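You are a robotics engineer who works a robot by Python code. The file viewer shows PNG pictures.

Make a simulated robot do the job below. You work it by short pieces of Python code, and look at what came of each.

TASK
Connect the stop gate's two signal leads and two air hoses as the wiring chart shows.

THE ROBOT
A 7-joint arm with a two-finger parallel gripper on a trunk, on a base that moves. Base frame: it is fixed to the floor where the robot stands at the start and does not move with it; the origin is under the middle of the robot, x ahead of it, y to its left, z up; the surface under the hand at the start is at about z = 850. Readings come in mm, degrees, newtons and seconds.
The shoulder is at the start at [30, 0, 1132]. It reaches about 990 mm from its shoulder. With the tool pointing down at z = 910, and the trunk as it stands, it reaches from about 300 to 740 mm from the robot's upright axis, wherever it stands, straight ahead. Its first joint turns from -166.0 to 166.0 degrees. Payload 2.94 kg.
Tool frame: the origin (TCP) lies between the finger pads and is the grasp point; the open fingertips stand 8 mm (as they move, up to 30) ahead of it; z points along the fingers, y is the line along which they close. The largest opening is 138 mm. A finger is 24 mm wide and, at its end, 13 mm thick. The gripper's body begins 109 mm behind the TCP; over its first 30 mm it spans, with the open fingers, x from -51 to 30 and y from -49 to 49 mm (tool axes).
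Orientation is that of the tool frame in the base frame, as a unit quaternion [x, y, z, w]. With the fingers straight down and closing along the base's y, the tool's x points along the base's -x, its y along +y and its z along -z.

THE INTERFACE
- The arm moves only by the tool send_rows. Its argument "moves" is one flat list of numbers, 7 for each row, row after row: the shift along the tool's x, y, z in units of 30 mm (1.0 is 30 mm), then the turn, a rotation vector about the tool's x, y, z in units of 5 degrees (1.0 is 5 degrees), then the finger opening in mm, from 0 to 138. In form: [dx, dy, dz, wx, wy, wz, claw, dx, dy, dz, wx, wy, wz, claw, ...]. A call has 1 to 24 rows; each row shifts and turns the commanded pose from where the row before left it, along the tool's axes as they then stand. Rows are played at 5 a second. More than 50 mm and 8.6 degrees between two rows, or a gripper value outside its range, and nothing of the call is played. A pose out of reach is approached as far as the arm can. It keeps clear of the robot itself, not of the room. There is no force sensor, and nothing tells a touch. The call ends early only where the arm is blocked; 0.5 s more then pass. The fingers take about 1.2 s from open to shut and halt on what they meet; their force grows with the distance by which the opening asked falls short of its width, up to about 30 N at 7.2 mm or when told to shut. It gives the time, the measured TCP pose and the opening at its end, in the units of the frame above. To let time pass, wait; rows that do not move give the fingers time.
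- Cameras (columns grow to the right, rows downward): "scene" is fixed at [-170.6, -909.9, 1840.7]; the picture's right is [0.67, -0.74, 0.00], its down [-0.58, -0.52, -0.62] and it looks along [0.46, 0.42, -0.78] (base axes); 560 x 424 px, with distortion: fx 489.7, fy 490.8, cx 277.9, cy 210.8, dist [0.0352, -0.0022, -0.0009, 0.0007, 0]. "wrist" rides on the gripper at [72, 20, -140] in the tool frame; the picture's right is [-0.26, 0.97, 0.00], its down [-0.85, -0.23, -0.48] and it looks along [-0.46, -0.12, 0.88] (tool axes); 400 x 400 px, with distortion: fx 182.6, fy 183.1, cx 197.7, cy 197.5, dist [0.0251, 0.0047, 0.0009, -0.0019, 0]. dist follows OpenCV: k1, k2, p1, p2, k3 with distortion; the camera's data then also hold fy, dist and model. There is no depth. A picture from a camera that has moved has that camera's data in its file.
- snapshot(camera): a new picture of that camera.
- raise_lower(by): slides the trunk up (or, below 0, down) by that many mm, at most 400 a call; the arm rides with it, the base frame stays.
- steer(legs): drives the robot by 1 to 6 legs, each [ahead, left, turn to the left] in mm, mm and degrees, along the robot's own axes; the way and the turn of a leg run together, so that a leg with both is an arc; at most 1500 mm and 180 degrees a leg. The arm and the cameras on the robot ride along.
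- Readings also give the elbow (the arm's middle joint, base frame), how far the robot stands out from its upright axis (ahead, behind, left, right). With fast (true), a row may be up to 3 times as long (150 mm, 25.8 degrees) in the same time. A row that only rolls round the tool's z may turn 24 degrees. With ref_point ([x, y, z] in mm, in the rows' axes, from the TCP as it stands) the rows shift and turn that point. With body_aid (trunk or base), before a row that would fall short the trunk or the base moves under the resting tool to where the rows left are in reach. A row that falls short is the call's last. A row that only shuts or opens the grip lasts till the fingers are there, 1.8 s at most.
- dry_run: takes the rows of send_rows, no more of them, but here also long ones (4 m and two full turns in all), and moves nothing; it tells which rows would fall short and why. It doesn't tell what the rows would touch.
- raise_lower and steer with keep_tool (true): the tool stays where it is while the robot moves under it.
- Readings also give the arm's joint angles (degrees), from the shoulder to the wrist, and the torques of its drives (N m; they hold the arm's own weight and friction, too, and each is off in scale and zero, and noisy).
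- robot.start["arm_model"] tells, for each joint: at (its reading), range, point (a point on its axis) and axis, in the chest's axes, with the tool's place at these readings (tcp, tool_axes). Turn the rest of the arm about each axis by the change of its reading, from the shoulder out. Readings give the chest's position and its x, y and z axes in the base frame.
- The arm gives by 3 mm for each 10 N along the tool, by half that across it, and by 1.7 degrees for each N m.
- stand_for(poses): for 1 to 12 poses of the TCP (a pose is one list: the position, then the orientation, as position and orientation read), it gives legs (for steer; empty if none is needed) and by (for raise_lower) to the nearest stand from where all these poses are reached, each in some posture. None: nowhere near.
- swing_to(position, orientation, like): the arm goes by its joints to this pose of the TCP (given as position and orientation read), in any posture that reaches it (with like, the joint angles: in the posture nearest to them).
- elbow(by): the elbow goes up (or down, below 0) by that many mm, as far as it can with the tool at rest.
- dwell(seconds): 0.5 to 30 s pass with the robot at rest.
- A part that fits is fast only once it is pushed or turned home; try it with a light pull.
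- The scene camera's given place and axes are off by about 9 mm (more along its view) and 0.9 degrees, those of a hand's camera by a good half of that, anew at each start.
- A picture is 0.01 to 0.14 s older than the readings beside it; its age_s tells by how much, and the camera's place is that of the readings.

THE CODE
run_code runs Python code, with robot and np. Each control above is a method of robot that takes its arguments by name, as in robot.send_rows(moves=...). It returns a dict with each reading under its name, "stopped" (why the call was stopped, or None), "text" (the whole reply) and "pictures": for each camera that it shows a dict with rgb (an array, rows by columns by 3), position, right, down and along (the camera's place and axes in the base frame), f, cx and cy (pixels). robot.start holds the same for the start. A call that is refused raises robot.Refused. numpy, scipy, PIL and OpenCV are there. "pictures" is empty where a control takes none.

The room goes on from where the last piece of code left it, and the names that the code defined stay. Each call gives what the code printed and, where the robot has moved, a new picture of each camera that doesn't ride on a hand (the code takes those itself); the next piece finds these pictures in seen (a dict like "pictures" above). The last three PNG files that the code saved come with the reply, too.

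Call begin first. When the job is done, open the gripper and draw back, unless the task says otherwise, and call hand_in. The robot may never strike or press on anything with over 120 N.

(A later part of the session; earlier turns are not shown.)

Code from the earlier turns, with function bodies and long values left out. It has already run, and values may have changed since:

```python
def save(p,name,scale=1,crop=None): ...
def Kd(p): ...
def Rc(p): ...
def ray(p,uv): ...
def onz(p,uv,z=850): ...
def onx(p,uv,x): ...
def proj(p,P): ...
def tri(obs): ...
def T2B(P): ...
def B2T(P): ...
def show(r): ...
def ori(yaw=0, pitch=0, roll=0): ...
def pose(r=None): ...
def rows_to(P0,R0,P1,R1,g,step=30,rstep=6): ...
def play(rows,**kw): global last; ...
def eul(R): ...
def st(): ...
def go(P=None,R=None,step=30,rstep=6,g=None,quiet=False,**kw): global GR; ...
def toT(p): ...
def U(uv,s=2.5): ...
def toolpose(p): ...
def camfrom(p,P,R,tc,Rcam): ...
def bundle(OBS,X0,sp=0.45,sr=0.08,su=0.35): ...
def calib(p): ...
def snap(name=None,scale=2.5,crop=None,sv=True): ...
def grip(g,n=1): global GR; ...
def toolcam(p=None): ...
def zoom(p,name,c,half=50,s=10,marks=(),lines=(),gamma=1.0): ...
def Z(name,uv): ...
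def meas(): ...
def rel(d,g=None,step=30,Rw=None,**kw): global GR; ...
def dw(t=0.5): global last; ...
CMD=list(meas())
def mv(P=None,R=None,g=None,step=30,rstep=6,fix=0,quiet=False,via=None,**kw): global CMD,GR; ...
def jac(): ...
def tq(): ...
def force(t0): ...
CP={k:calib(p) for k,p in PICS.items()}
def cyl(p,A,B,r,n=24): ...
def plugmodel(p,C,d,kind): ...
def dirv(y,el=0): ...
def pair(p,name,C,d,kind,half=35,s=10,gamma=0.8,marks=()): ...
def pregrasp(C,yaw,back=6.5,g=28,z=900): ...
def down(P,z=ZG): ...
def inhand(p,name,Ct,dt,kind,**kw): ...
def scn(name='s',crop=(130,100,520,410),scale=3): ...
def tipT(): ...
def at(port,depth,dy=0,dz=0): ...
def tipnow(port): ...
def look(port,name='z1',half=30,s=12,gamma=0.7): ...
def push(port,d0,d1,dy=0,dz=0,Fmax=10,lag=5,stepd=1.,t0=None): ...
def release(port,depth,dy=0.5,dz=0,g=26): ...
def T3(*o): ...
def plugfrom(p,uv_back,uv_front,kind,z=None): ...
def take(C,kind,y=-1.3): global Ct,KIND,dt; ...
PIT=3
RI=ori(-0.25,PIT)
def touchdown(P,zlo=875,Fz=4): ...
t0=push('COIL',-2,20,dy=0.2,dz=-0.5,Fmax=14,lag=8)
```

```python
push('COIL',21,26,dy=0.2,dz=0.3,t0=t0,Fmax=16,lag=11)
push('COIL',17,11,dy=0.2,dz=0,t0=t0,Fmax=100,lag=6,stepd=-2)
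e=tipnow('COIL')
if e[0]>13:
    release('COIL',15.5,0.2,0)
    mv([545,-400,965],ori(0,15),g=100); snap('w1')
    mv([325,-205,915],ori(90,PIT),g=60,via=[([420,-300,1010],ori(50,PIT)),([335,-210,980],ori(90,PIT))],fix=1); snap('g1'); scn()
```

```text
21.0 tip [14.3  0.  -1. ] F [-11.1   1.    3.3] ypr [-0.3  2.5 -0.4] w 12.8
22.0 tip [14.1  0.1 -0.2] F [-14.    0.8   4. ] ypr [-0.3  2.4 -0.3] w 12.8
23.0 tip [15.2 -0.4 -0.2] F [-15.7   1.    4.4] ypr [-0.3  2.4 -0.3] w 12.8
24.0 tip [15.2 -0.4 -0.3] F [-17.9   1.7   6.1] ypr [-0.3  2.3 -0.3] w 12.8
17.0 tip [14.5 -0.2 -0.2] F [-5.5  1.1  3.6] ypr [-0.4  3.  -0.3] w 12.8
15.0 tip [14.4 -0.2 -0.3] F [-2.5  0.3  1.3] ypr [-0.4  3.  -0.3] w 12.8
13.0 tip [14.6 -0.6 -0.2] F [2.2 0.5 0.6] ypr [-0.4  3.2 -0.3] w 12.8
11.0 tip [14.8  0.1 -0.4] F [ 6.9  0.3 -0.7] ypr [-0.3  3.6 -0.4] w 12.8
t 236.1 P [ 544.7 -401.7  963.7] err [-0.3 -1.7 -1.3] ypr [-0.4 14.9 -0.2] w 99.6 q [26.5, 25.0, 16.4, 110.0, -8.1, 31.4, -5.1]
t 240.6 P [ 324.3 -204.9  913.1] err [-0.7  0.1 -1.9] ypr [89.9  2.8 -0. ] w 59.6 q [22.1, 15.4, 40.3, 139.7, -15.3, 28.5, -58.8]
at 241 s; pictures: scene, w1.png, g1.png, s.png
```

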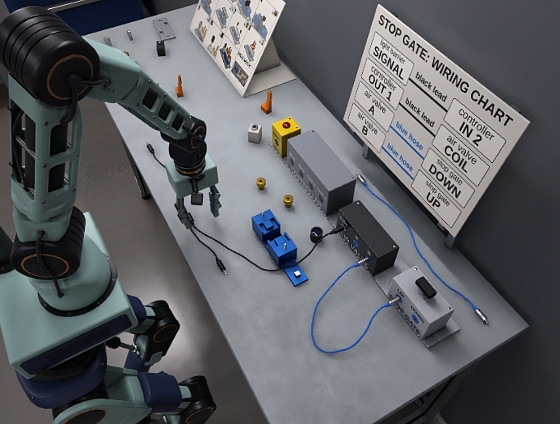

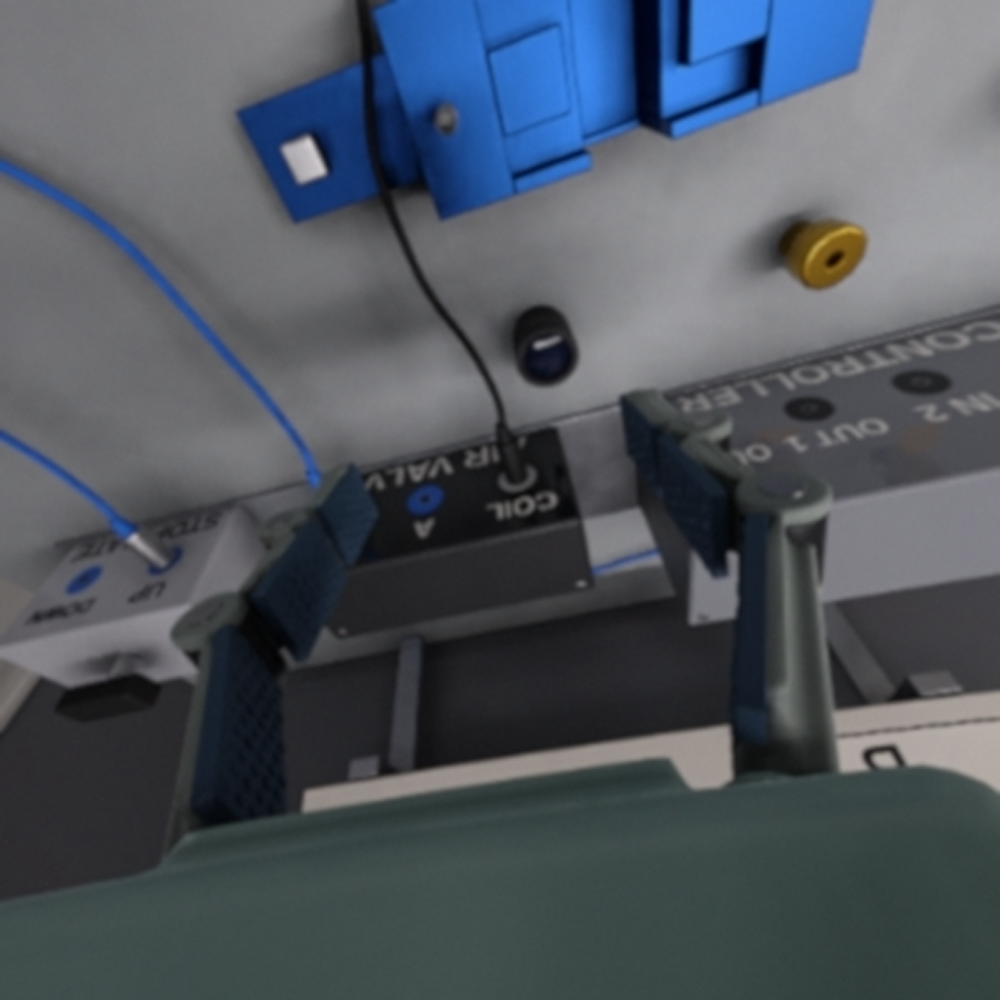

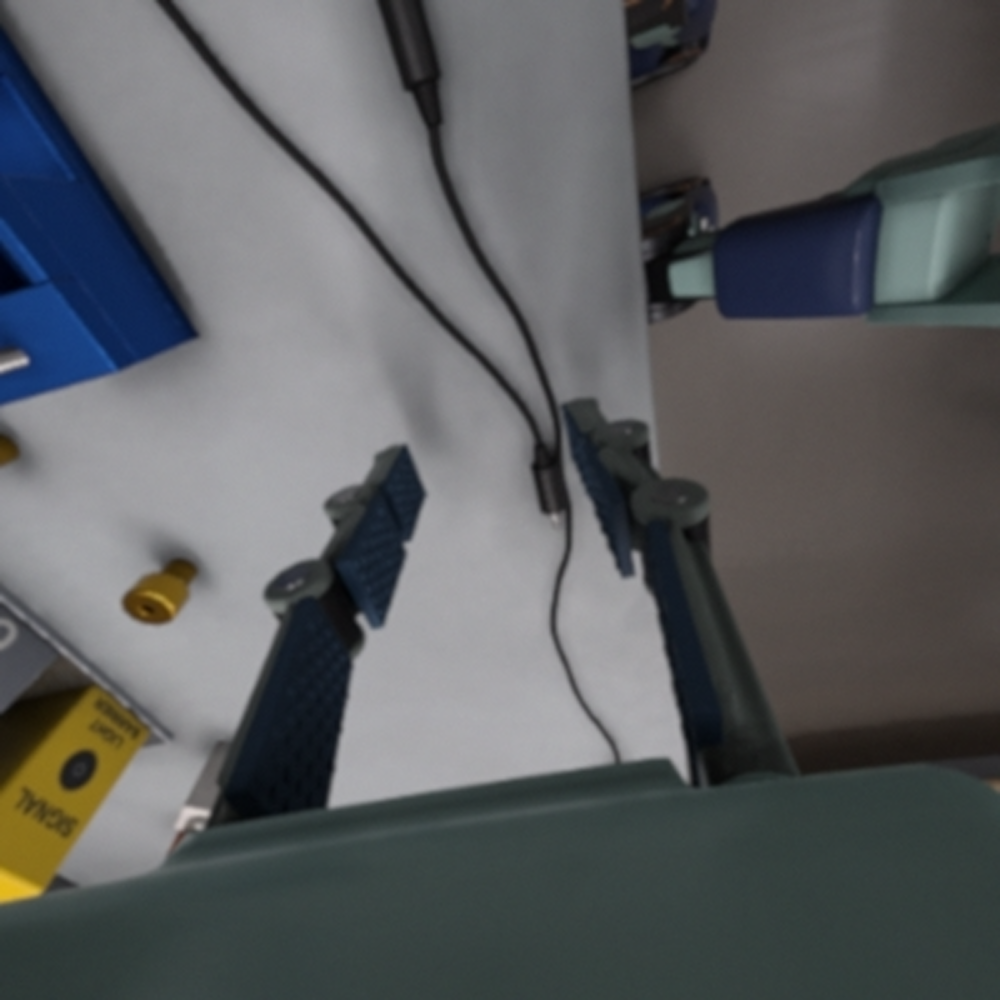

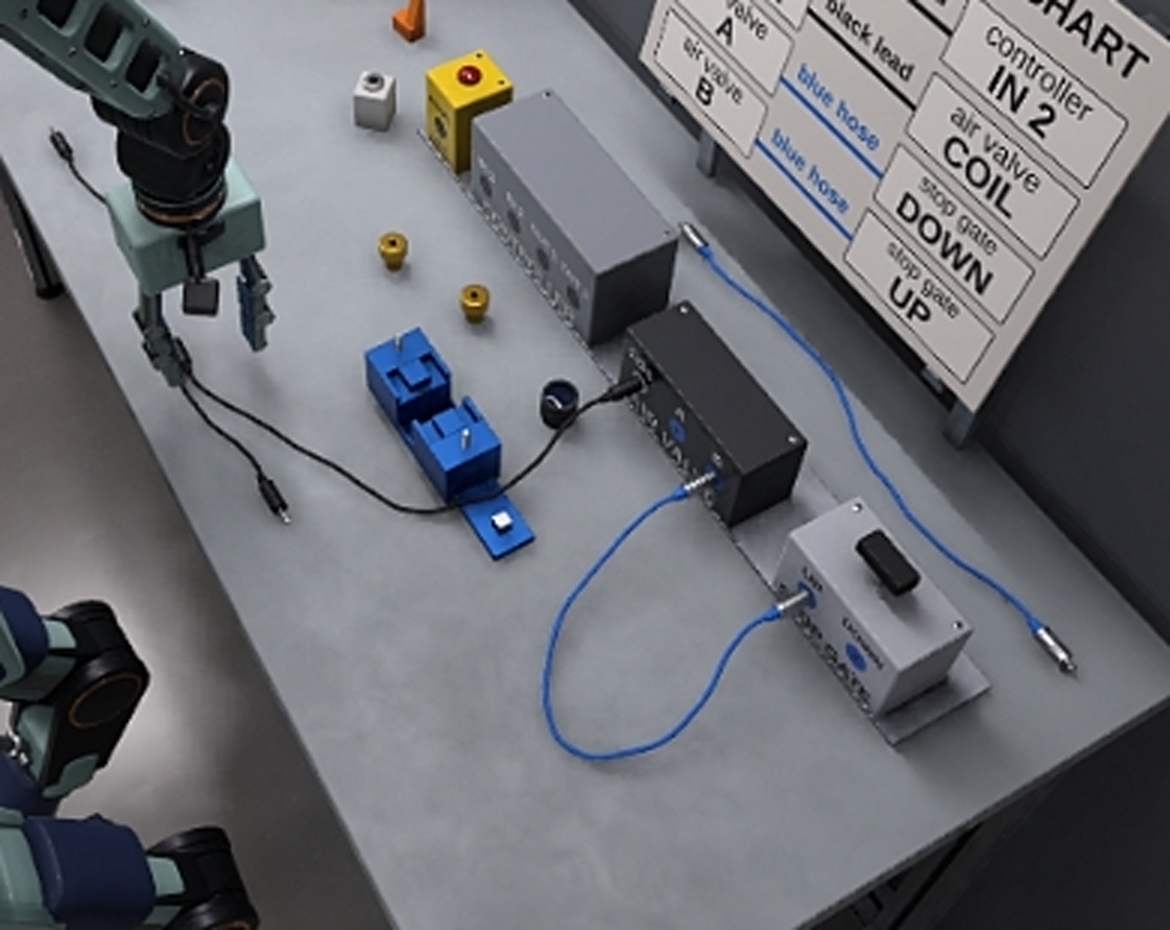

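```python
zoom(CP['g1'],'z1',U((550,485)),30,12)
C,yaw=plugfrom(CP['g1'],U((545,463)),U((553,509)),'L')
P=C-4*dirv(yaw); P[2]=879
print(robot.dry_run(moves=[float(x) for r_ in rows_to(CMD[0],CMD[1],P,ori(yaw,PIT),26) for x in r_])['text'])
P=pregrasp(C,yaw,back=4,g=26,z=900); snap('g2',sv=False); pair(CP['g2'],'z2',C,dirv(yaw),'L')
```

```text
z1 origin 190 164 s 12
back [ 306.  -176.9  856.3] front [ 307.5 -150.4  856.3] len 26.6 yaw 86.8 C [ 306.7 -164.5  856.3]
every row is in reach
t 242.7 P [ 307.3 -167.8  900.1] err [0.8 0.6 0.1] ypr [86.9  3.3 -0. ] w 25.7 q [12.6, 17.1, 38.0, 140.9, -17.9, 25.1, -46.1]
z2 origin 163 139 s 10
at 243 s; pictures: scene, z1.png, z2.png
```

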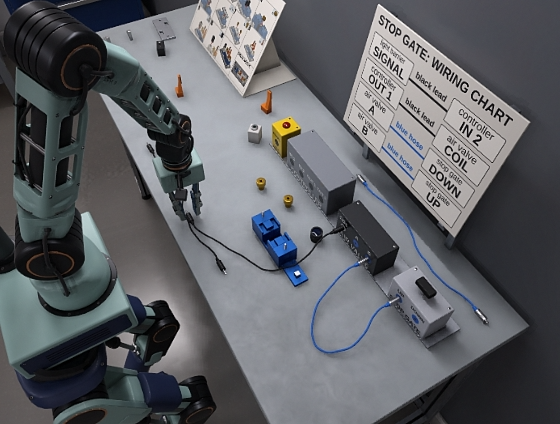

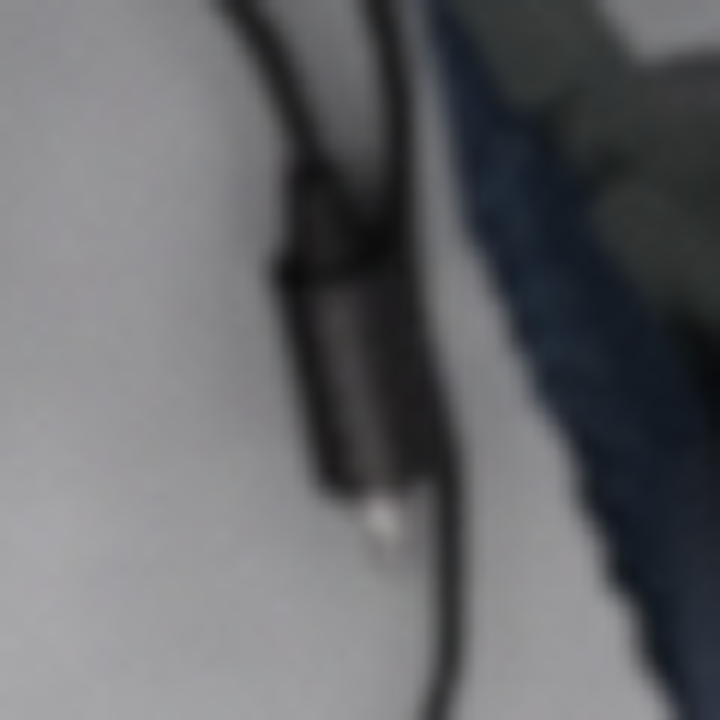

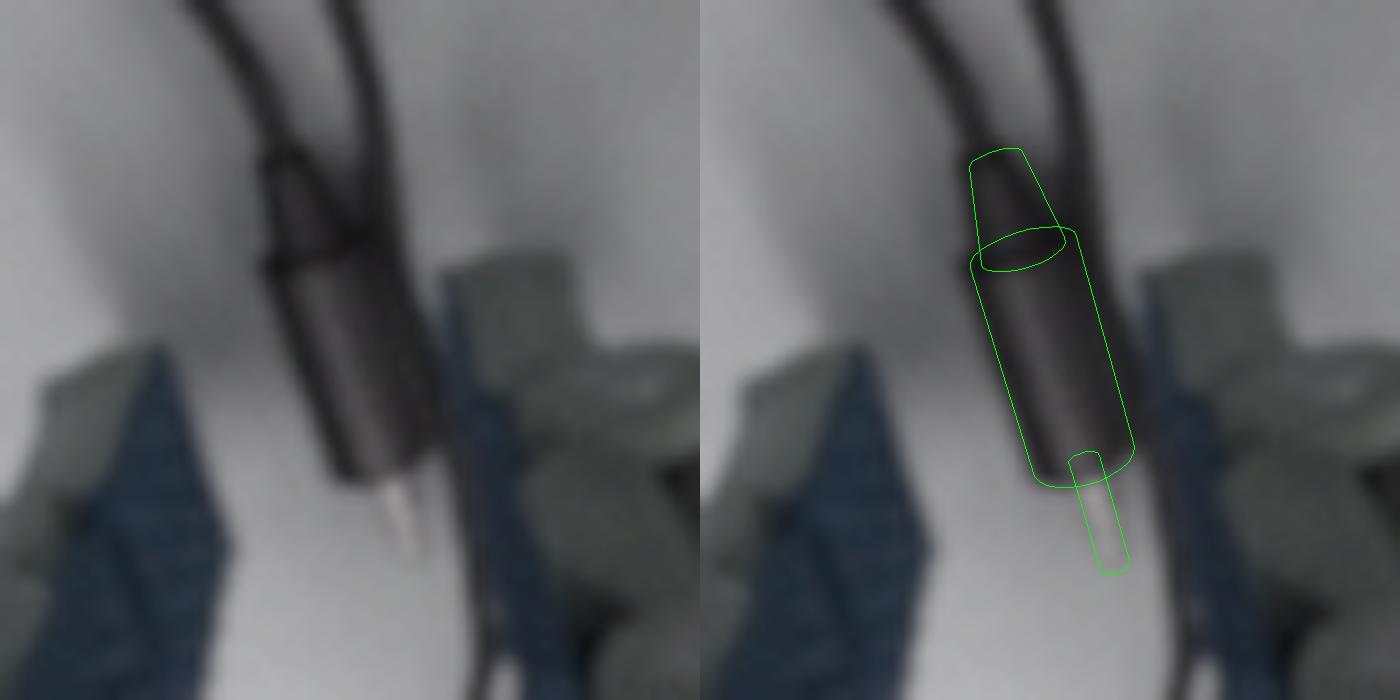

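```python
grip(21); t0=tq(); down(P,886); print(force(t0))
mv(CMD[0]+30*dirv(yaw-90),step=4); print(force(t0)); snap('g2')
zoom(CP['g2'],'z1',(198,183),35,10);
```

```text
t 245.9 P [ 306.4 -167.4  886.8] err [-0.1  1.1  0.8] ypr [86.8  3.4 -0. ] w 20.8 q [9.6, 19.2, 34.9, 141.4, -21.3, 22.5, -42.9]
[ 0.2 -0.4  0.1]
t 247.9 P [ 338.1 -169.2  886.3] err [1.6 0.9 0.3] ypr [86.7  3.3  0. ] w 20.8 q [10.6, 22.4, 33.9, 136.2, -22.1, 25.3, -45.0]
[-0.1  0.2 -1.6]
z1 origin 163 148 s 10
at 248 s; pictures: scene, g2.png, z1.png
```

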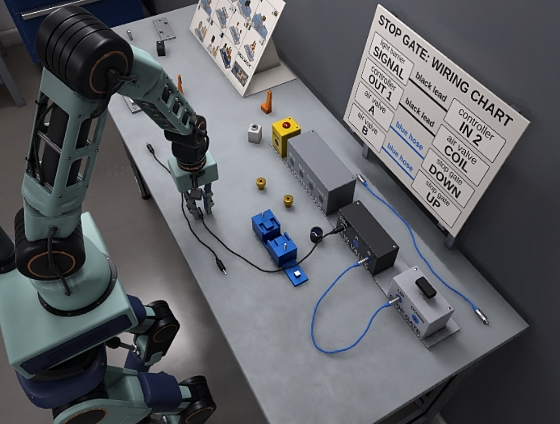

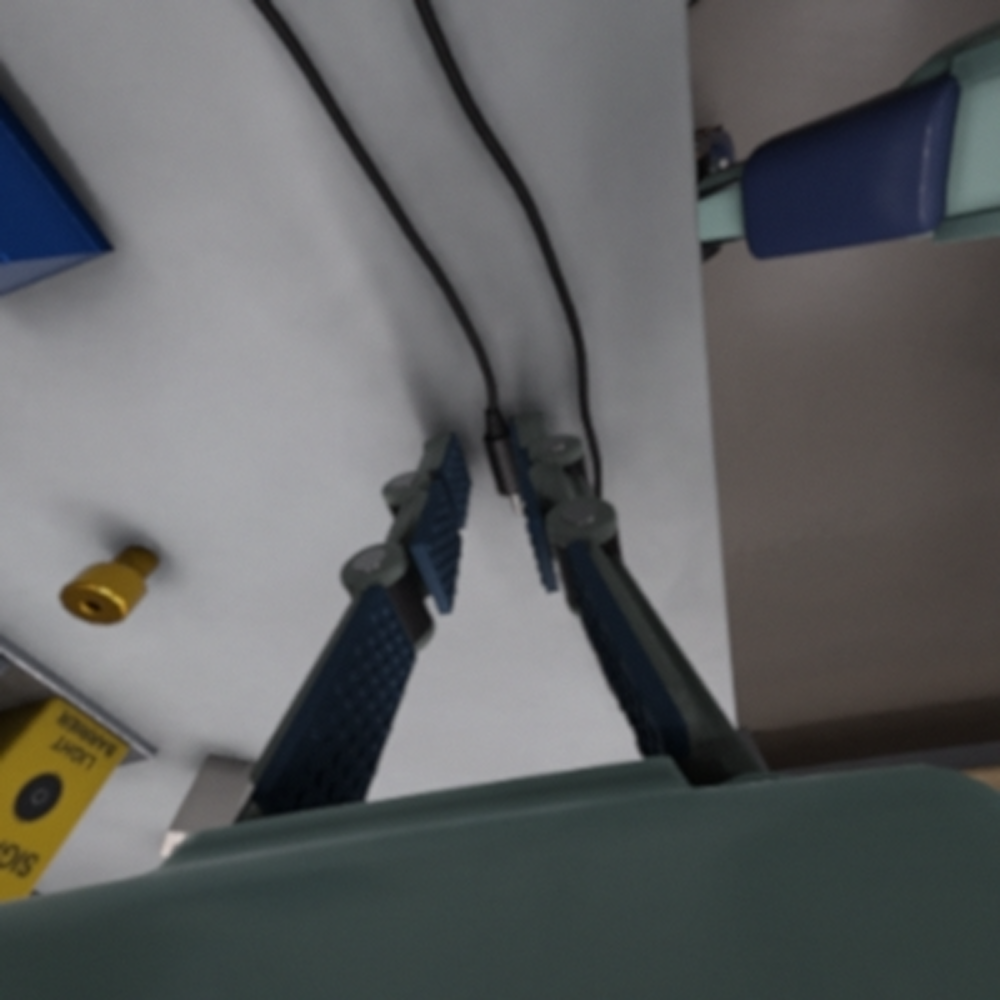

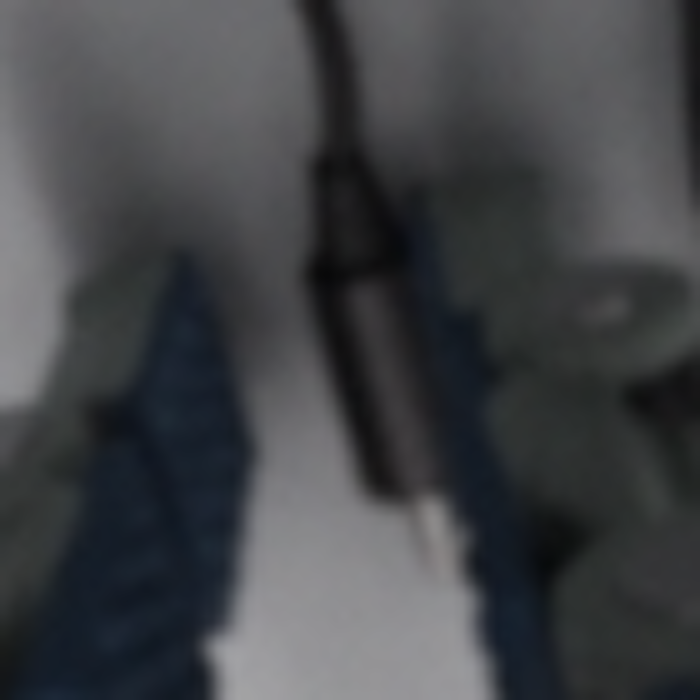

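```python
C,yaw2=plugfrom(CP['g2'],Z('z1',(365,255)),Z('z1',(445,570)),'L')
P=CMD[0].copy(); along=(C-meas()[0])@dirv(yaw); print(along); P=P+(along-4.5)*dirv(yaw)
t0=touchdown(P); snap('g3',sv=False); pair(CP['g3'],'z2',C,dirv(yaw),'L')
```

```text
back [ 334.2 -173.1  856.3] front [ 337.5 -135.   856.3] len 38.3 yaw 85.0 C [ 335.2 -160.6  856.3]
8.434080399476654
881.0 [ 335.4 -166.4  882. ] [ 0.2 -0.3 -0.8]
880.0 [ 337.2 -166.6  881.3] [-0.6  0.2  2.5]
879.0 [ 337.3 -167.4  879.9] [-0.3 -0.   1. ]
878.0 [ 337.1 -166.3  880.1] [ 1.   0.1 -1.1]
877.0 [ 337.1 -166.3  880.1] [-0.6  0.2  4.1]
z2 origin 165 150 s 10
at 252 s; pictures: scene, z2.png
```

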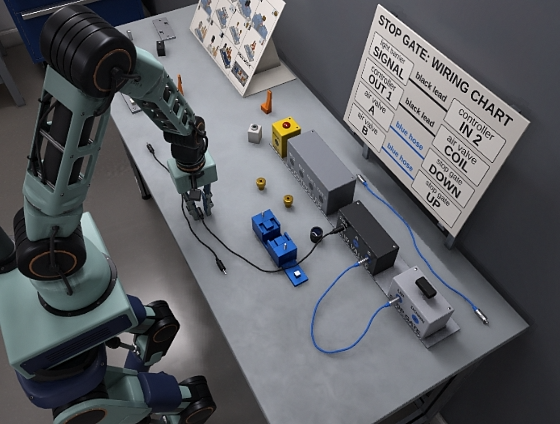

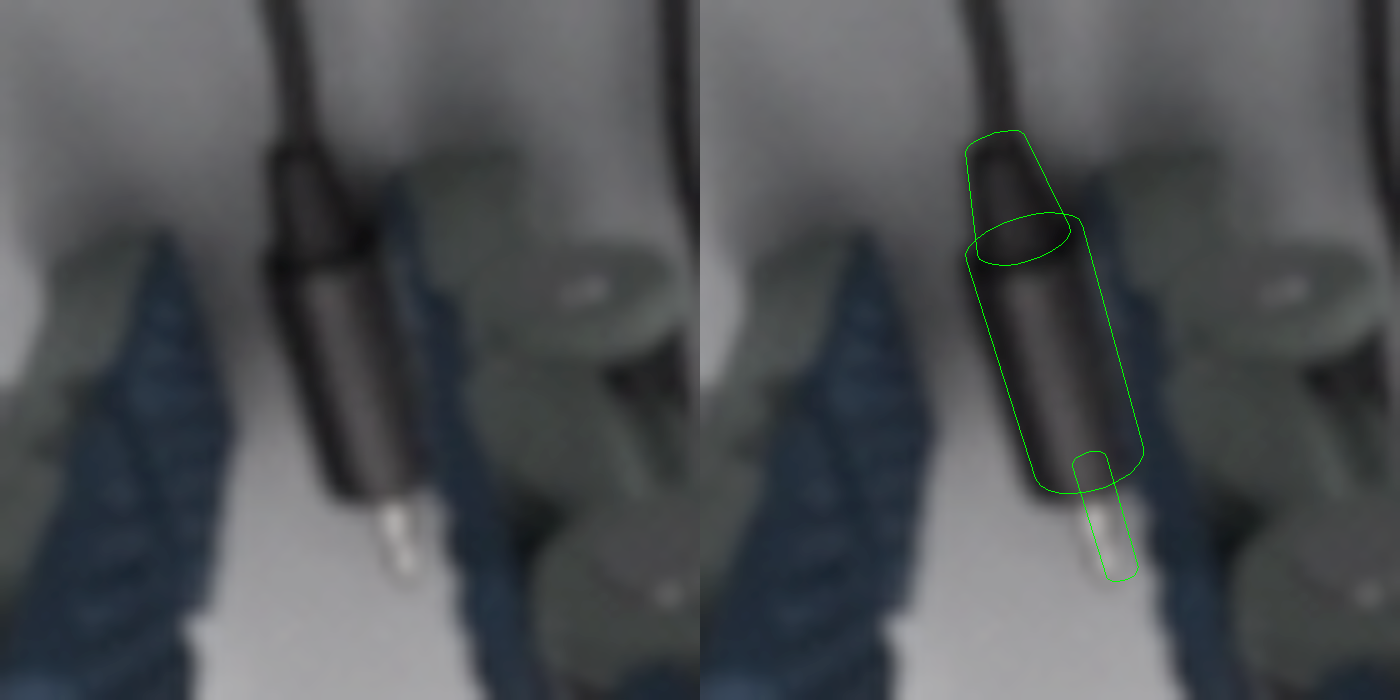

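```python
mv(CMD[0]+[0,0,0.7],quiet=True); grip(9); take(C+1*dirv(yaw),'L')
```

```text
w 12.7 Ct [-5.5 -1.3 23.7] dt [-0.999, 0.0, 0.051] [ 336.9 -166.4  879.7]
t 255.4 P [ 338.5 -165.9  904.2] err [1.8 0.2 1.5] ypr [86.8  2.9 -0.1] w 12.7 q [11.8, 19.6, 36.3, 135.5, -19.3, 28.4, -46.6]
z2 origin 167 157 s 12
at 255 s; pictures: scene, z2.png
```

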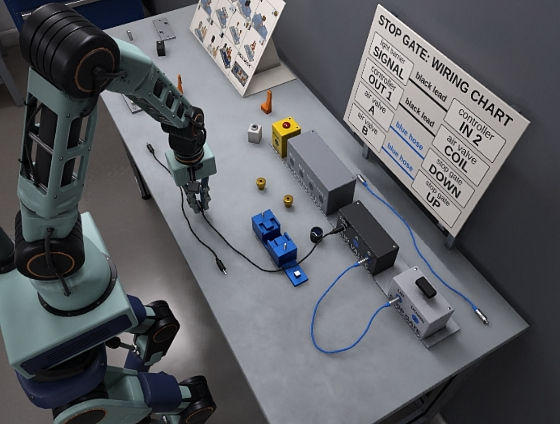

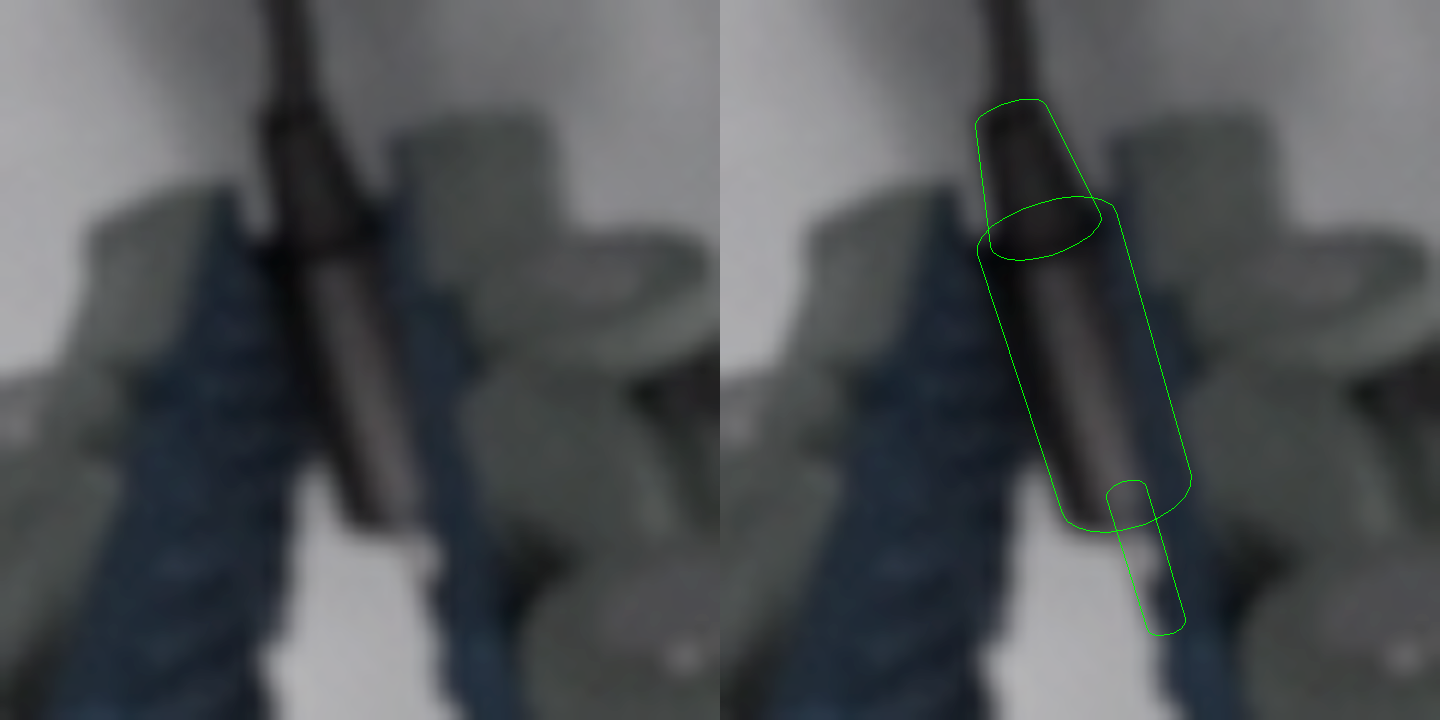

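```python
Ct=np.array([-4.8,-1.3,22.2])
mv([400,-265,1210],ori(55,PIT),via=[([345,-215,1000],None),([355,-250,1120],ori(75,PIT))],step=18); scn('s1')
mv([500,-254,1120],ori(15,PIT),step=15); scn('s2'); snap('w1')
```

```text
t 260.6 P [ 400.7 -265.3 1210.6] err [ 0.7 -0.3  0.6] ypr [55.3  2.9 -0.1] w 12.7 q [5.6, -3.8, 8.5, 101.1, 2.8, 80.8, -52.1]
t 262.9 P [ 502.  -254.6 1122.1] err [ 2.  -0.6  2.1] ypr [14.9  2.9 -0.4] w 12.7 q [1.8, 13.3, 8.1, 95.6, -1.8, 68.2, -7.7]
at 263 s; pictures: scene, s1.png, s2.png, w1.png
```

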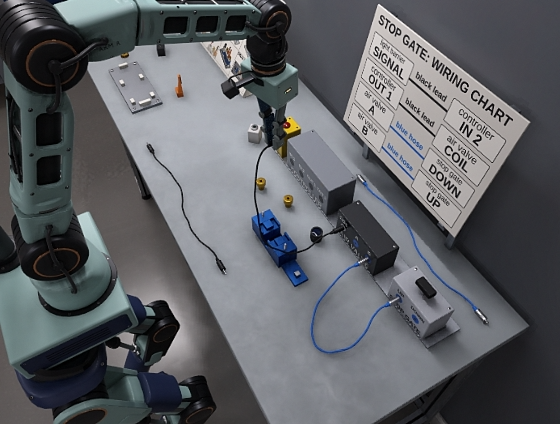

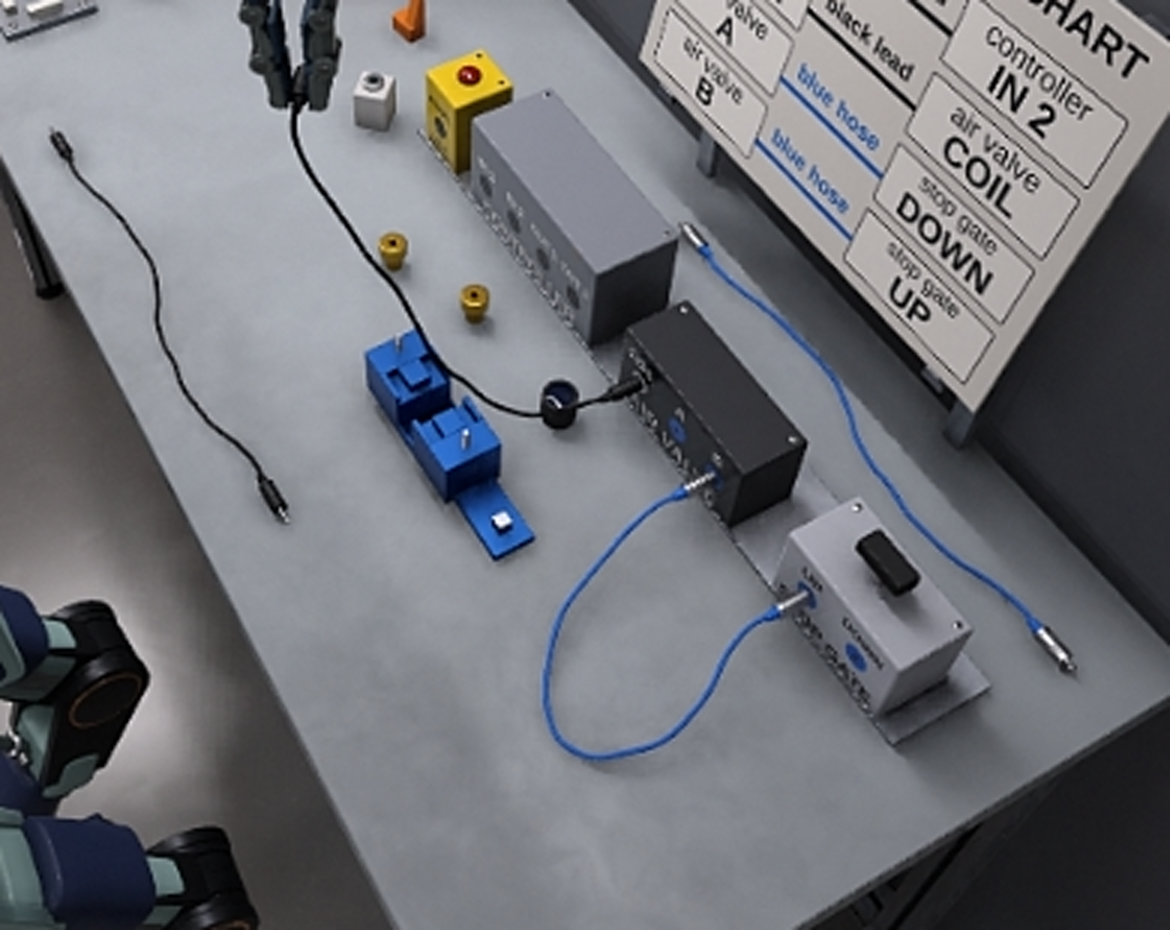

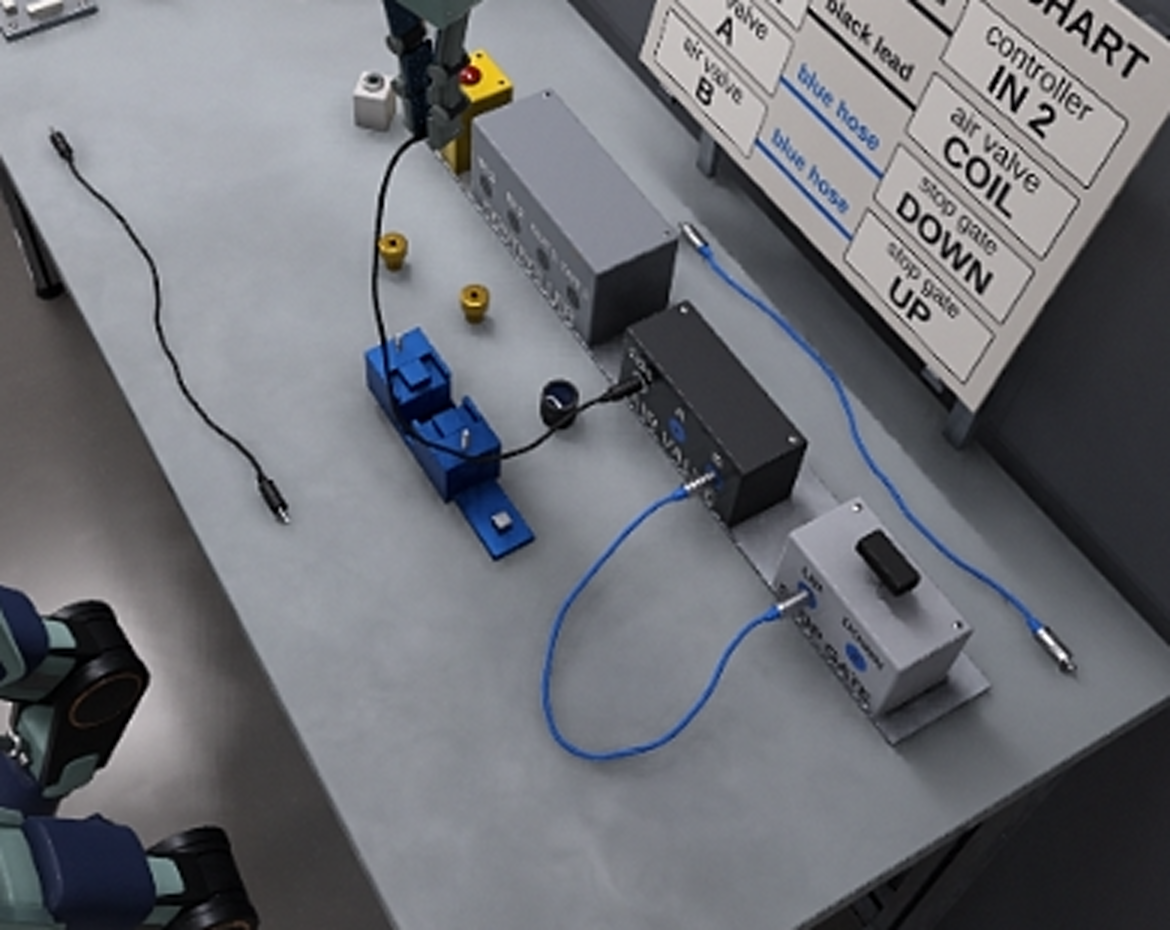

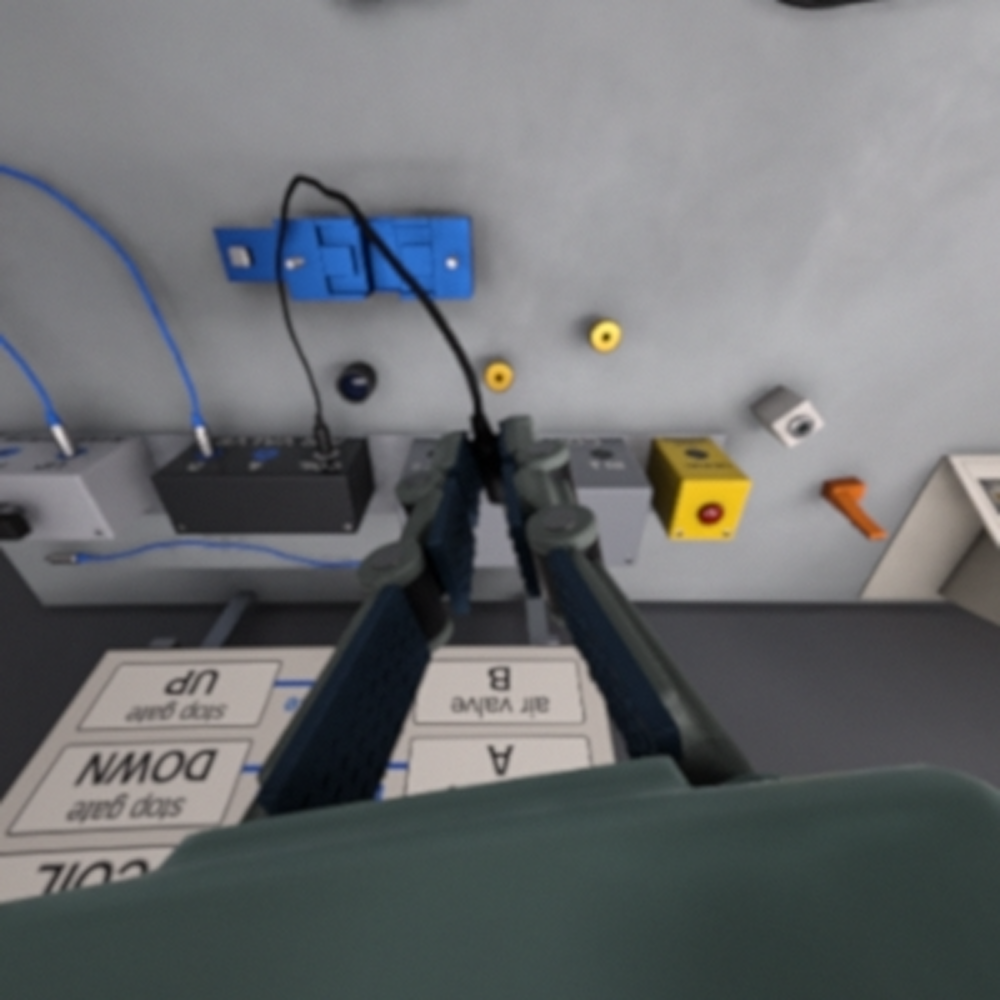

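```python
P=at('OUT1',-10); mv([P[0],P[1],1020],RI,step=15,quiet=True); mv([P[0],P[1],945],RI,step=10,fix=1); scn('s1'); snap('w1')
```

```text
t 267.6 P [ 561.9 -251.2  945.6] err [-1.1  1.5  0.6] ypr [-0.3  2.9 -0. ] w 12.7 q [-1.9, 33.5, 4.2, 96.0, -3.7, 47.7, 8.7]
at 268 s; pictures: scene, s1.png, w1.png
```

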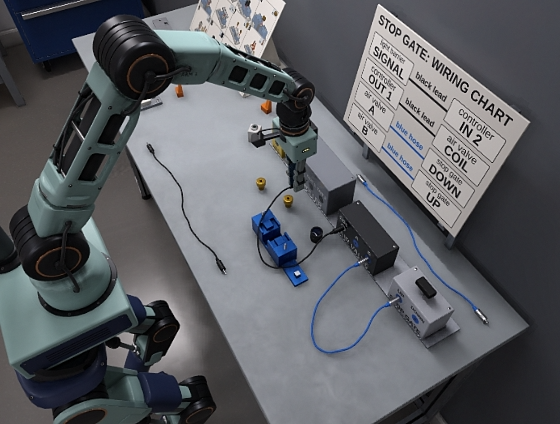

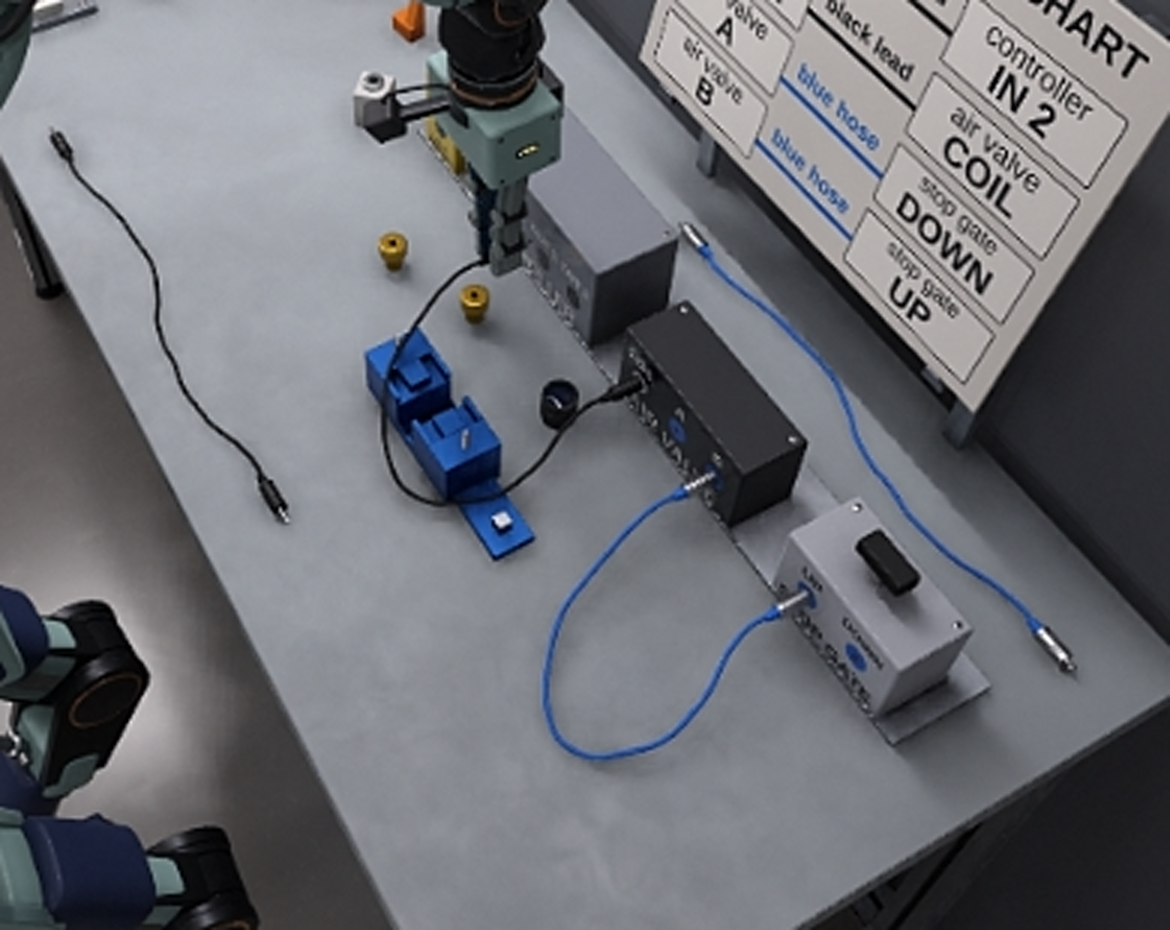

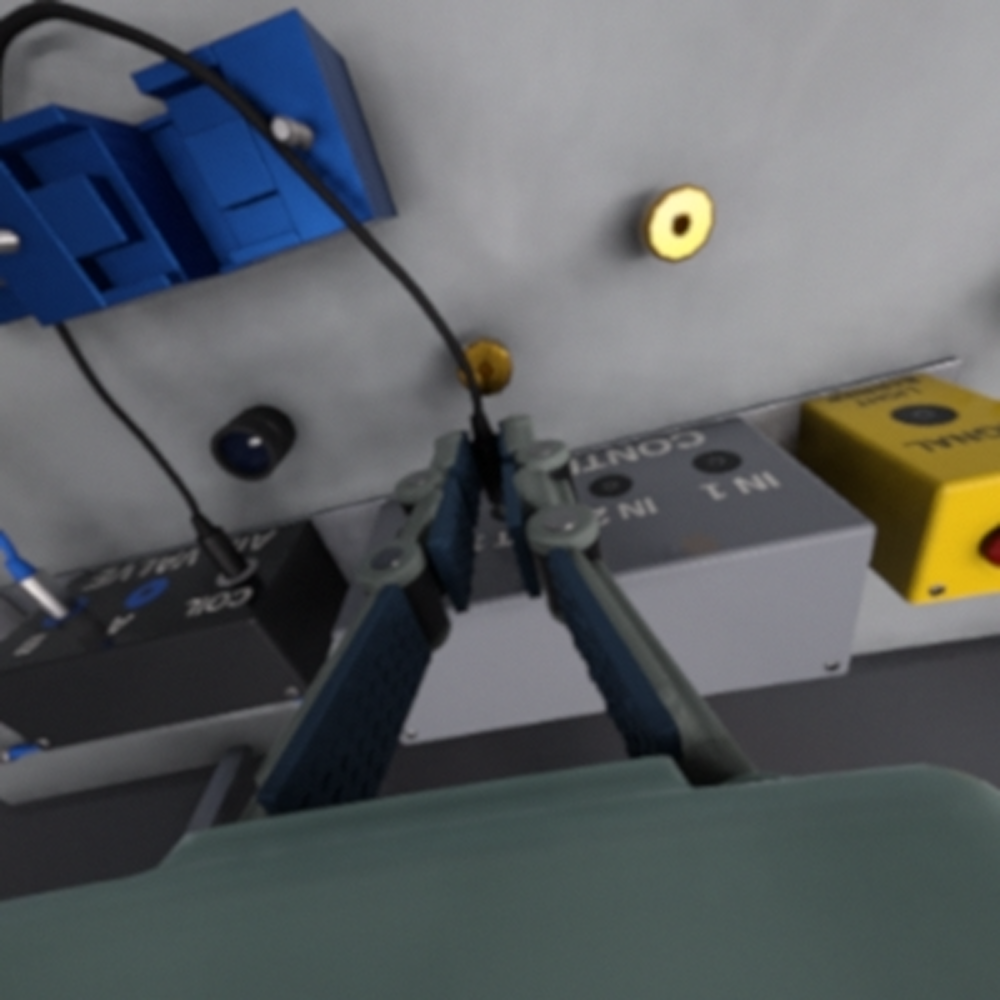

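```python
mv(at('OUT1',-5,0,-0.4),RI,step=6,fix=2); look('OUT1','z1')
t0=push('OUT1',-2,22,dy=0,dz=-0.4,Fmax=15,lag=9); look('OUT1','z2')
```

```text
t 269.9 P [ 568.5 -252.9  917.5] err [ 0.5 -0.2  0.3] ypr [-0.3  2.8  0. ] w 12.7 q [-1.9, 36.9, 4.0, 95.5, -3.8, 44.9, 8.5]
z1 origin 169 164 s 12
tip-port [-4.6 -0.2 -0.2]
-2.0 tip [-2.6 -0.  -1.3] F [ 0.3  0.2 -0.3] ypr [-0.4  2.8  0. ] w 12.7
-1.0 tip [-0.1  0.  -0.4] F [ 0.1  0.4 -0.3] ypr [-0.2  2.8  0. ] w 12.7
0.0 tip [ 1.   0.2 -0.7] F [ 0.3  0.2 -0.7] ypr [-0.4  2.8  0. ] w 12.7
1.0 tip [ 1.4 -0.3  0.3] F [-0.8 -1.2 -0.3] ypr [-0.4  2.8  0. ] w 12.7
2.0 tip [ 1.5 -0.3  0.3] F [-0.7 -1.3 -0.2] ypr [-0.6  2.8 -0.1] w 12.7
3.0 tip [ 3.2 -1.1  0.4] F [-1.8 -1.4  1.3] ypr [-0.5  2.9 -0.1] w 12.7
4.0 tip [2.7 0.1 0.1] F [-2.3 -1.4 -0.7] ypr [-0.4  2.7 -0.1] w 12.7
5.0 tip [ 4.3  0.2 -0.1] F [-4.  -1.7  0. ] ypr [-0.5  2.6 -0.1] w 12.7
6.0 tip [ 6.  -0.3 -0.2] F [-3.4 -1.8  0. ] ypr [-0.6  2.7 -0.1] w 12.7
7.0 tip [ 6.7 -0.6  0.1] F [-2.9 -1.3  0.6] ypr [-0.5  2.9 -0.2] w 12.7
8.0 tip [ 7.5 -0.3 -0.4] F [-5.  -2.   1.1] ypr [-0.5  2.7 -0.2] w 12.7
9.0 tip [ 7.9 -0.2 -0.4] F [-5.8 -2.1  2. ] ypr [-0.5  2.7 -0.2] w 12.7
10.0 tip [ 7.9 -0.1 -0.2] F [-7.1 -1.5  1.7] ypr [-0.5  2.6 -0.1] w 12.7
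11.0 tip [ 9.6 -0.7 -0.4] F [-9.  -1.7  4.1] ypr [-0.5  2.5 -0.2] w 12.7
12.0 tip [ 9.6 -0.6 -0.5] F [-9.3 -1.8  4.2] ypr [-0.5  2.5 -0.2] w 12.7
13.0 tip [ 9.6  0.1 -0.2] F [-10.8  -1.5   4.9] ypr [-0.3  2.4 -0. ] w 12.7
14.0 tip [ 9.6  0.1 -0.2] F [-11.1  -1.3   4.7] ypr [-0.3  2.4 -0. ] w 12.7
15.0 tip [10.2 -0.2  0. ] F [-12.1  -2.3   3.4] ypr [-0.5  2.1 -0.2] w 12.7
16.0 tip [10.2 -0.1  0.1] F [-12.4  -2.5   2.9] ypr [-0.5  2.1 -0.2] w 12.7
17.0 tip [12.5 -0.2 -0.4] F [-9.3 -2.1  2.4] ypr [-0.5  2.2 -0.2] w 12.7
18.0 tip [14.5 -0.5  1.1] F [-11.7  -1.4   3. ] ypr [-0.3  2.3 -0.1] w 12.7
19.0 tip [14.5 -0.5  1.1] F [-12.4  -1.3   2. ] ypr [-0.3  2.3 -0.1] w 12.7
20.0 tip [14.5 -0.5  1.1] F [-13.7  -0.7   0.5] ypr [-0.3  2.2 -0.1] w 12.7
21.0 tip [14.4 -0.5  0.2] F [-15.   -1.4   2.9] ypr [-0.2  2.2 -0.1] w 12.7
z2 origin 169 164 s 12
tip-port [14.4 -0.5  0.2]
at 280 s; pictures: scene, z1.png, z2.png
```

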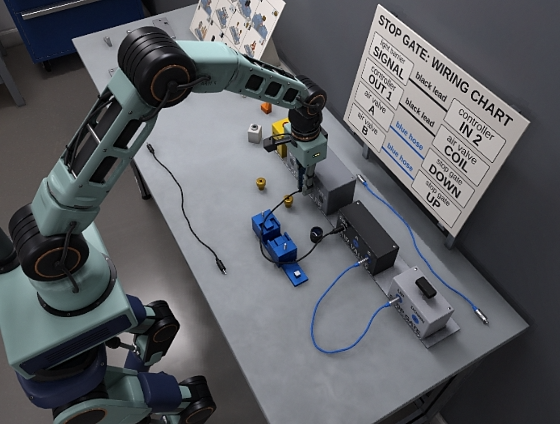

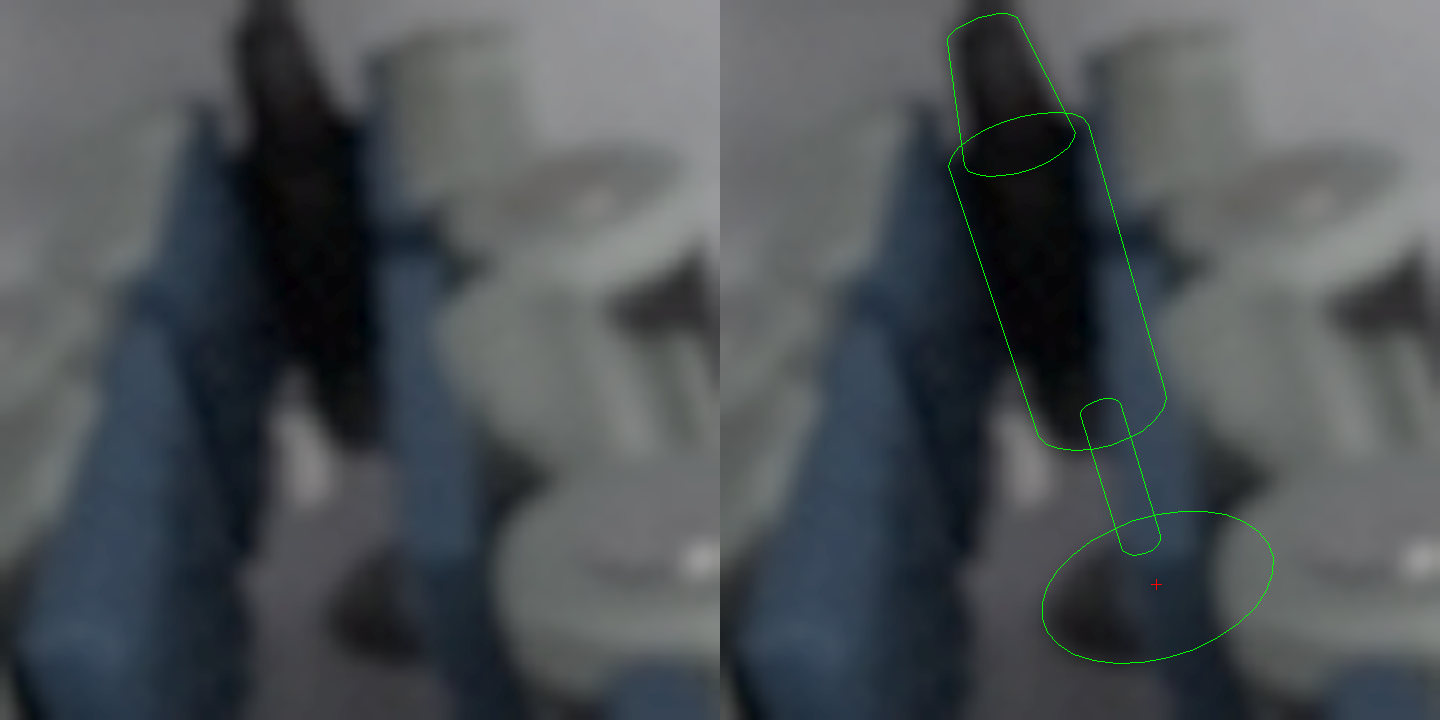

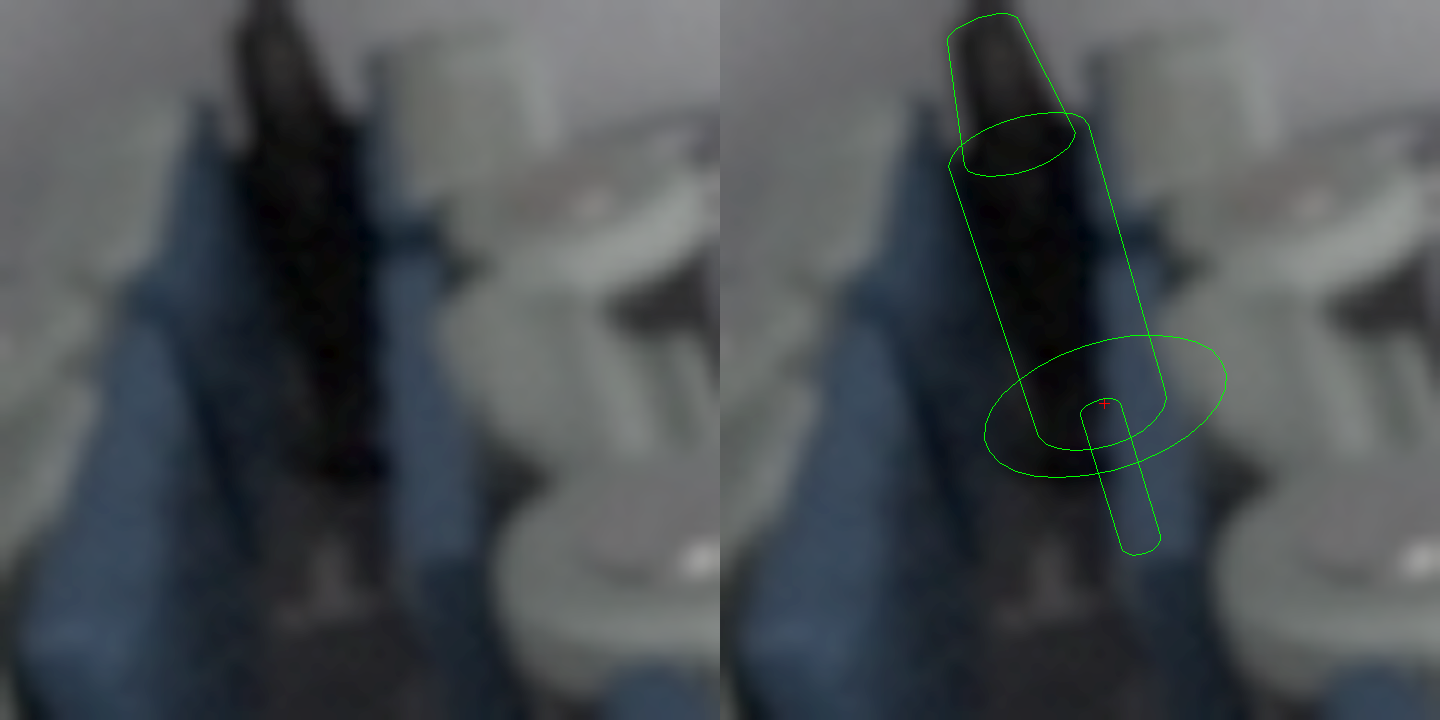

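```python
push('OUT1',16,10,dy=-0.3,dz=-0.4,t0=t0,Fmax=100,lag=6,stepd=-2)
e=tipnow('OUT1')
if e[0]>13:
    release('OUT1',14,-0.3,-0.4)
    mv([545,-250,975],ori(0,15),g=100); snap('w1')
    mv([305,140,905],ori(90,PIT),g=50,via=[([420,-80,1020],ori(50,PIT)),([305,140,980],ori(90,PIT))],fix=1); snap('g1'); zoom(CP['g1'],'z1',(190,150),40,10)
```

```text
16.0 tip [13.9 -0.5  0.2] F [-5.5 -0.5  1.4] ypr [-0.3  2.7 -0.1] w 12.7
14.0 tip [13.9 -0.5  0.2] F [-2.9 -1.1 -0.8] ypr [-0.5  2.7 -0.1] w 12.7
12.0 tip [13.8 -0.7  0.2] F [-0.5 -0.6  0.3] ypr [-0.5  2.7 -0.1] w 12.7
10.0 tip [14.1 -0.3 -0.3] F [ 2.5 -0.  -0.1] ypr [-0.3  3.   0. ] w 12.7
t 285.5 P [ 545.4 -249.7  972.9] err [ 0.4  0.3 -2.1] ypr [ 0.1 15.5 -0.1] w 100.3 q [-3.6, 22.2, 3.0, 111.4, -5.7, 31.2, 11.1]
t 290.6 P [305.2 138.5 906.5] err [ 0.2 -1.5  1.5] ypr [90.1  3.1 -0.1] w 49.7 q [-36.4, 38.5, 27.2, 100.2, -21.8, 43.8, -16.0]
z1 origin 150 110 s 10
at 291 s; pictures: scene, w1.png, g1.png, z1.png
```

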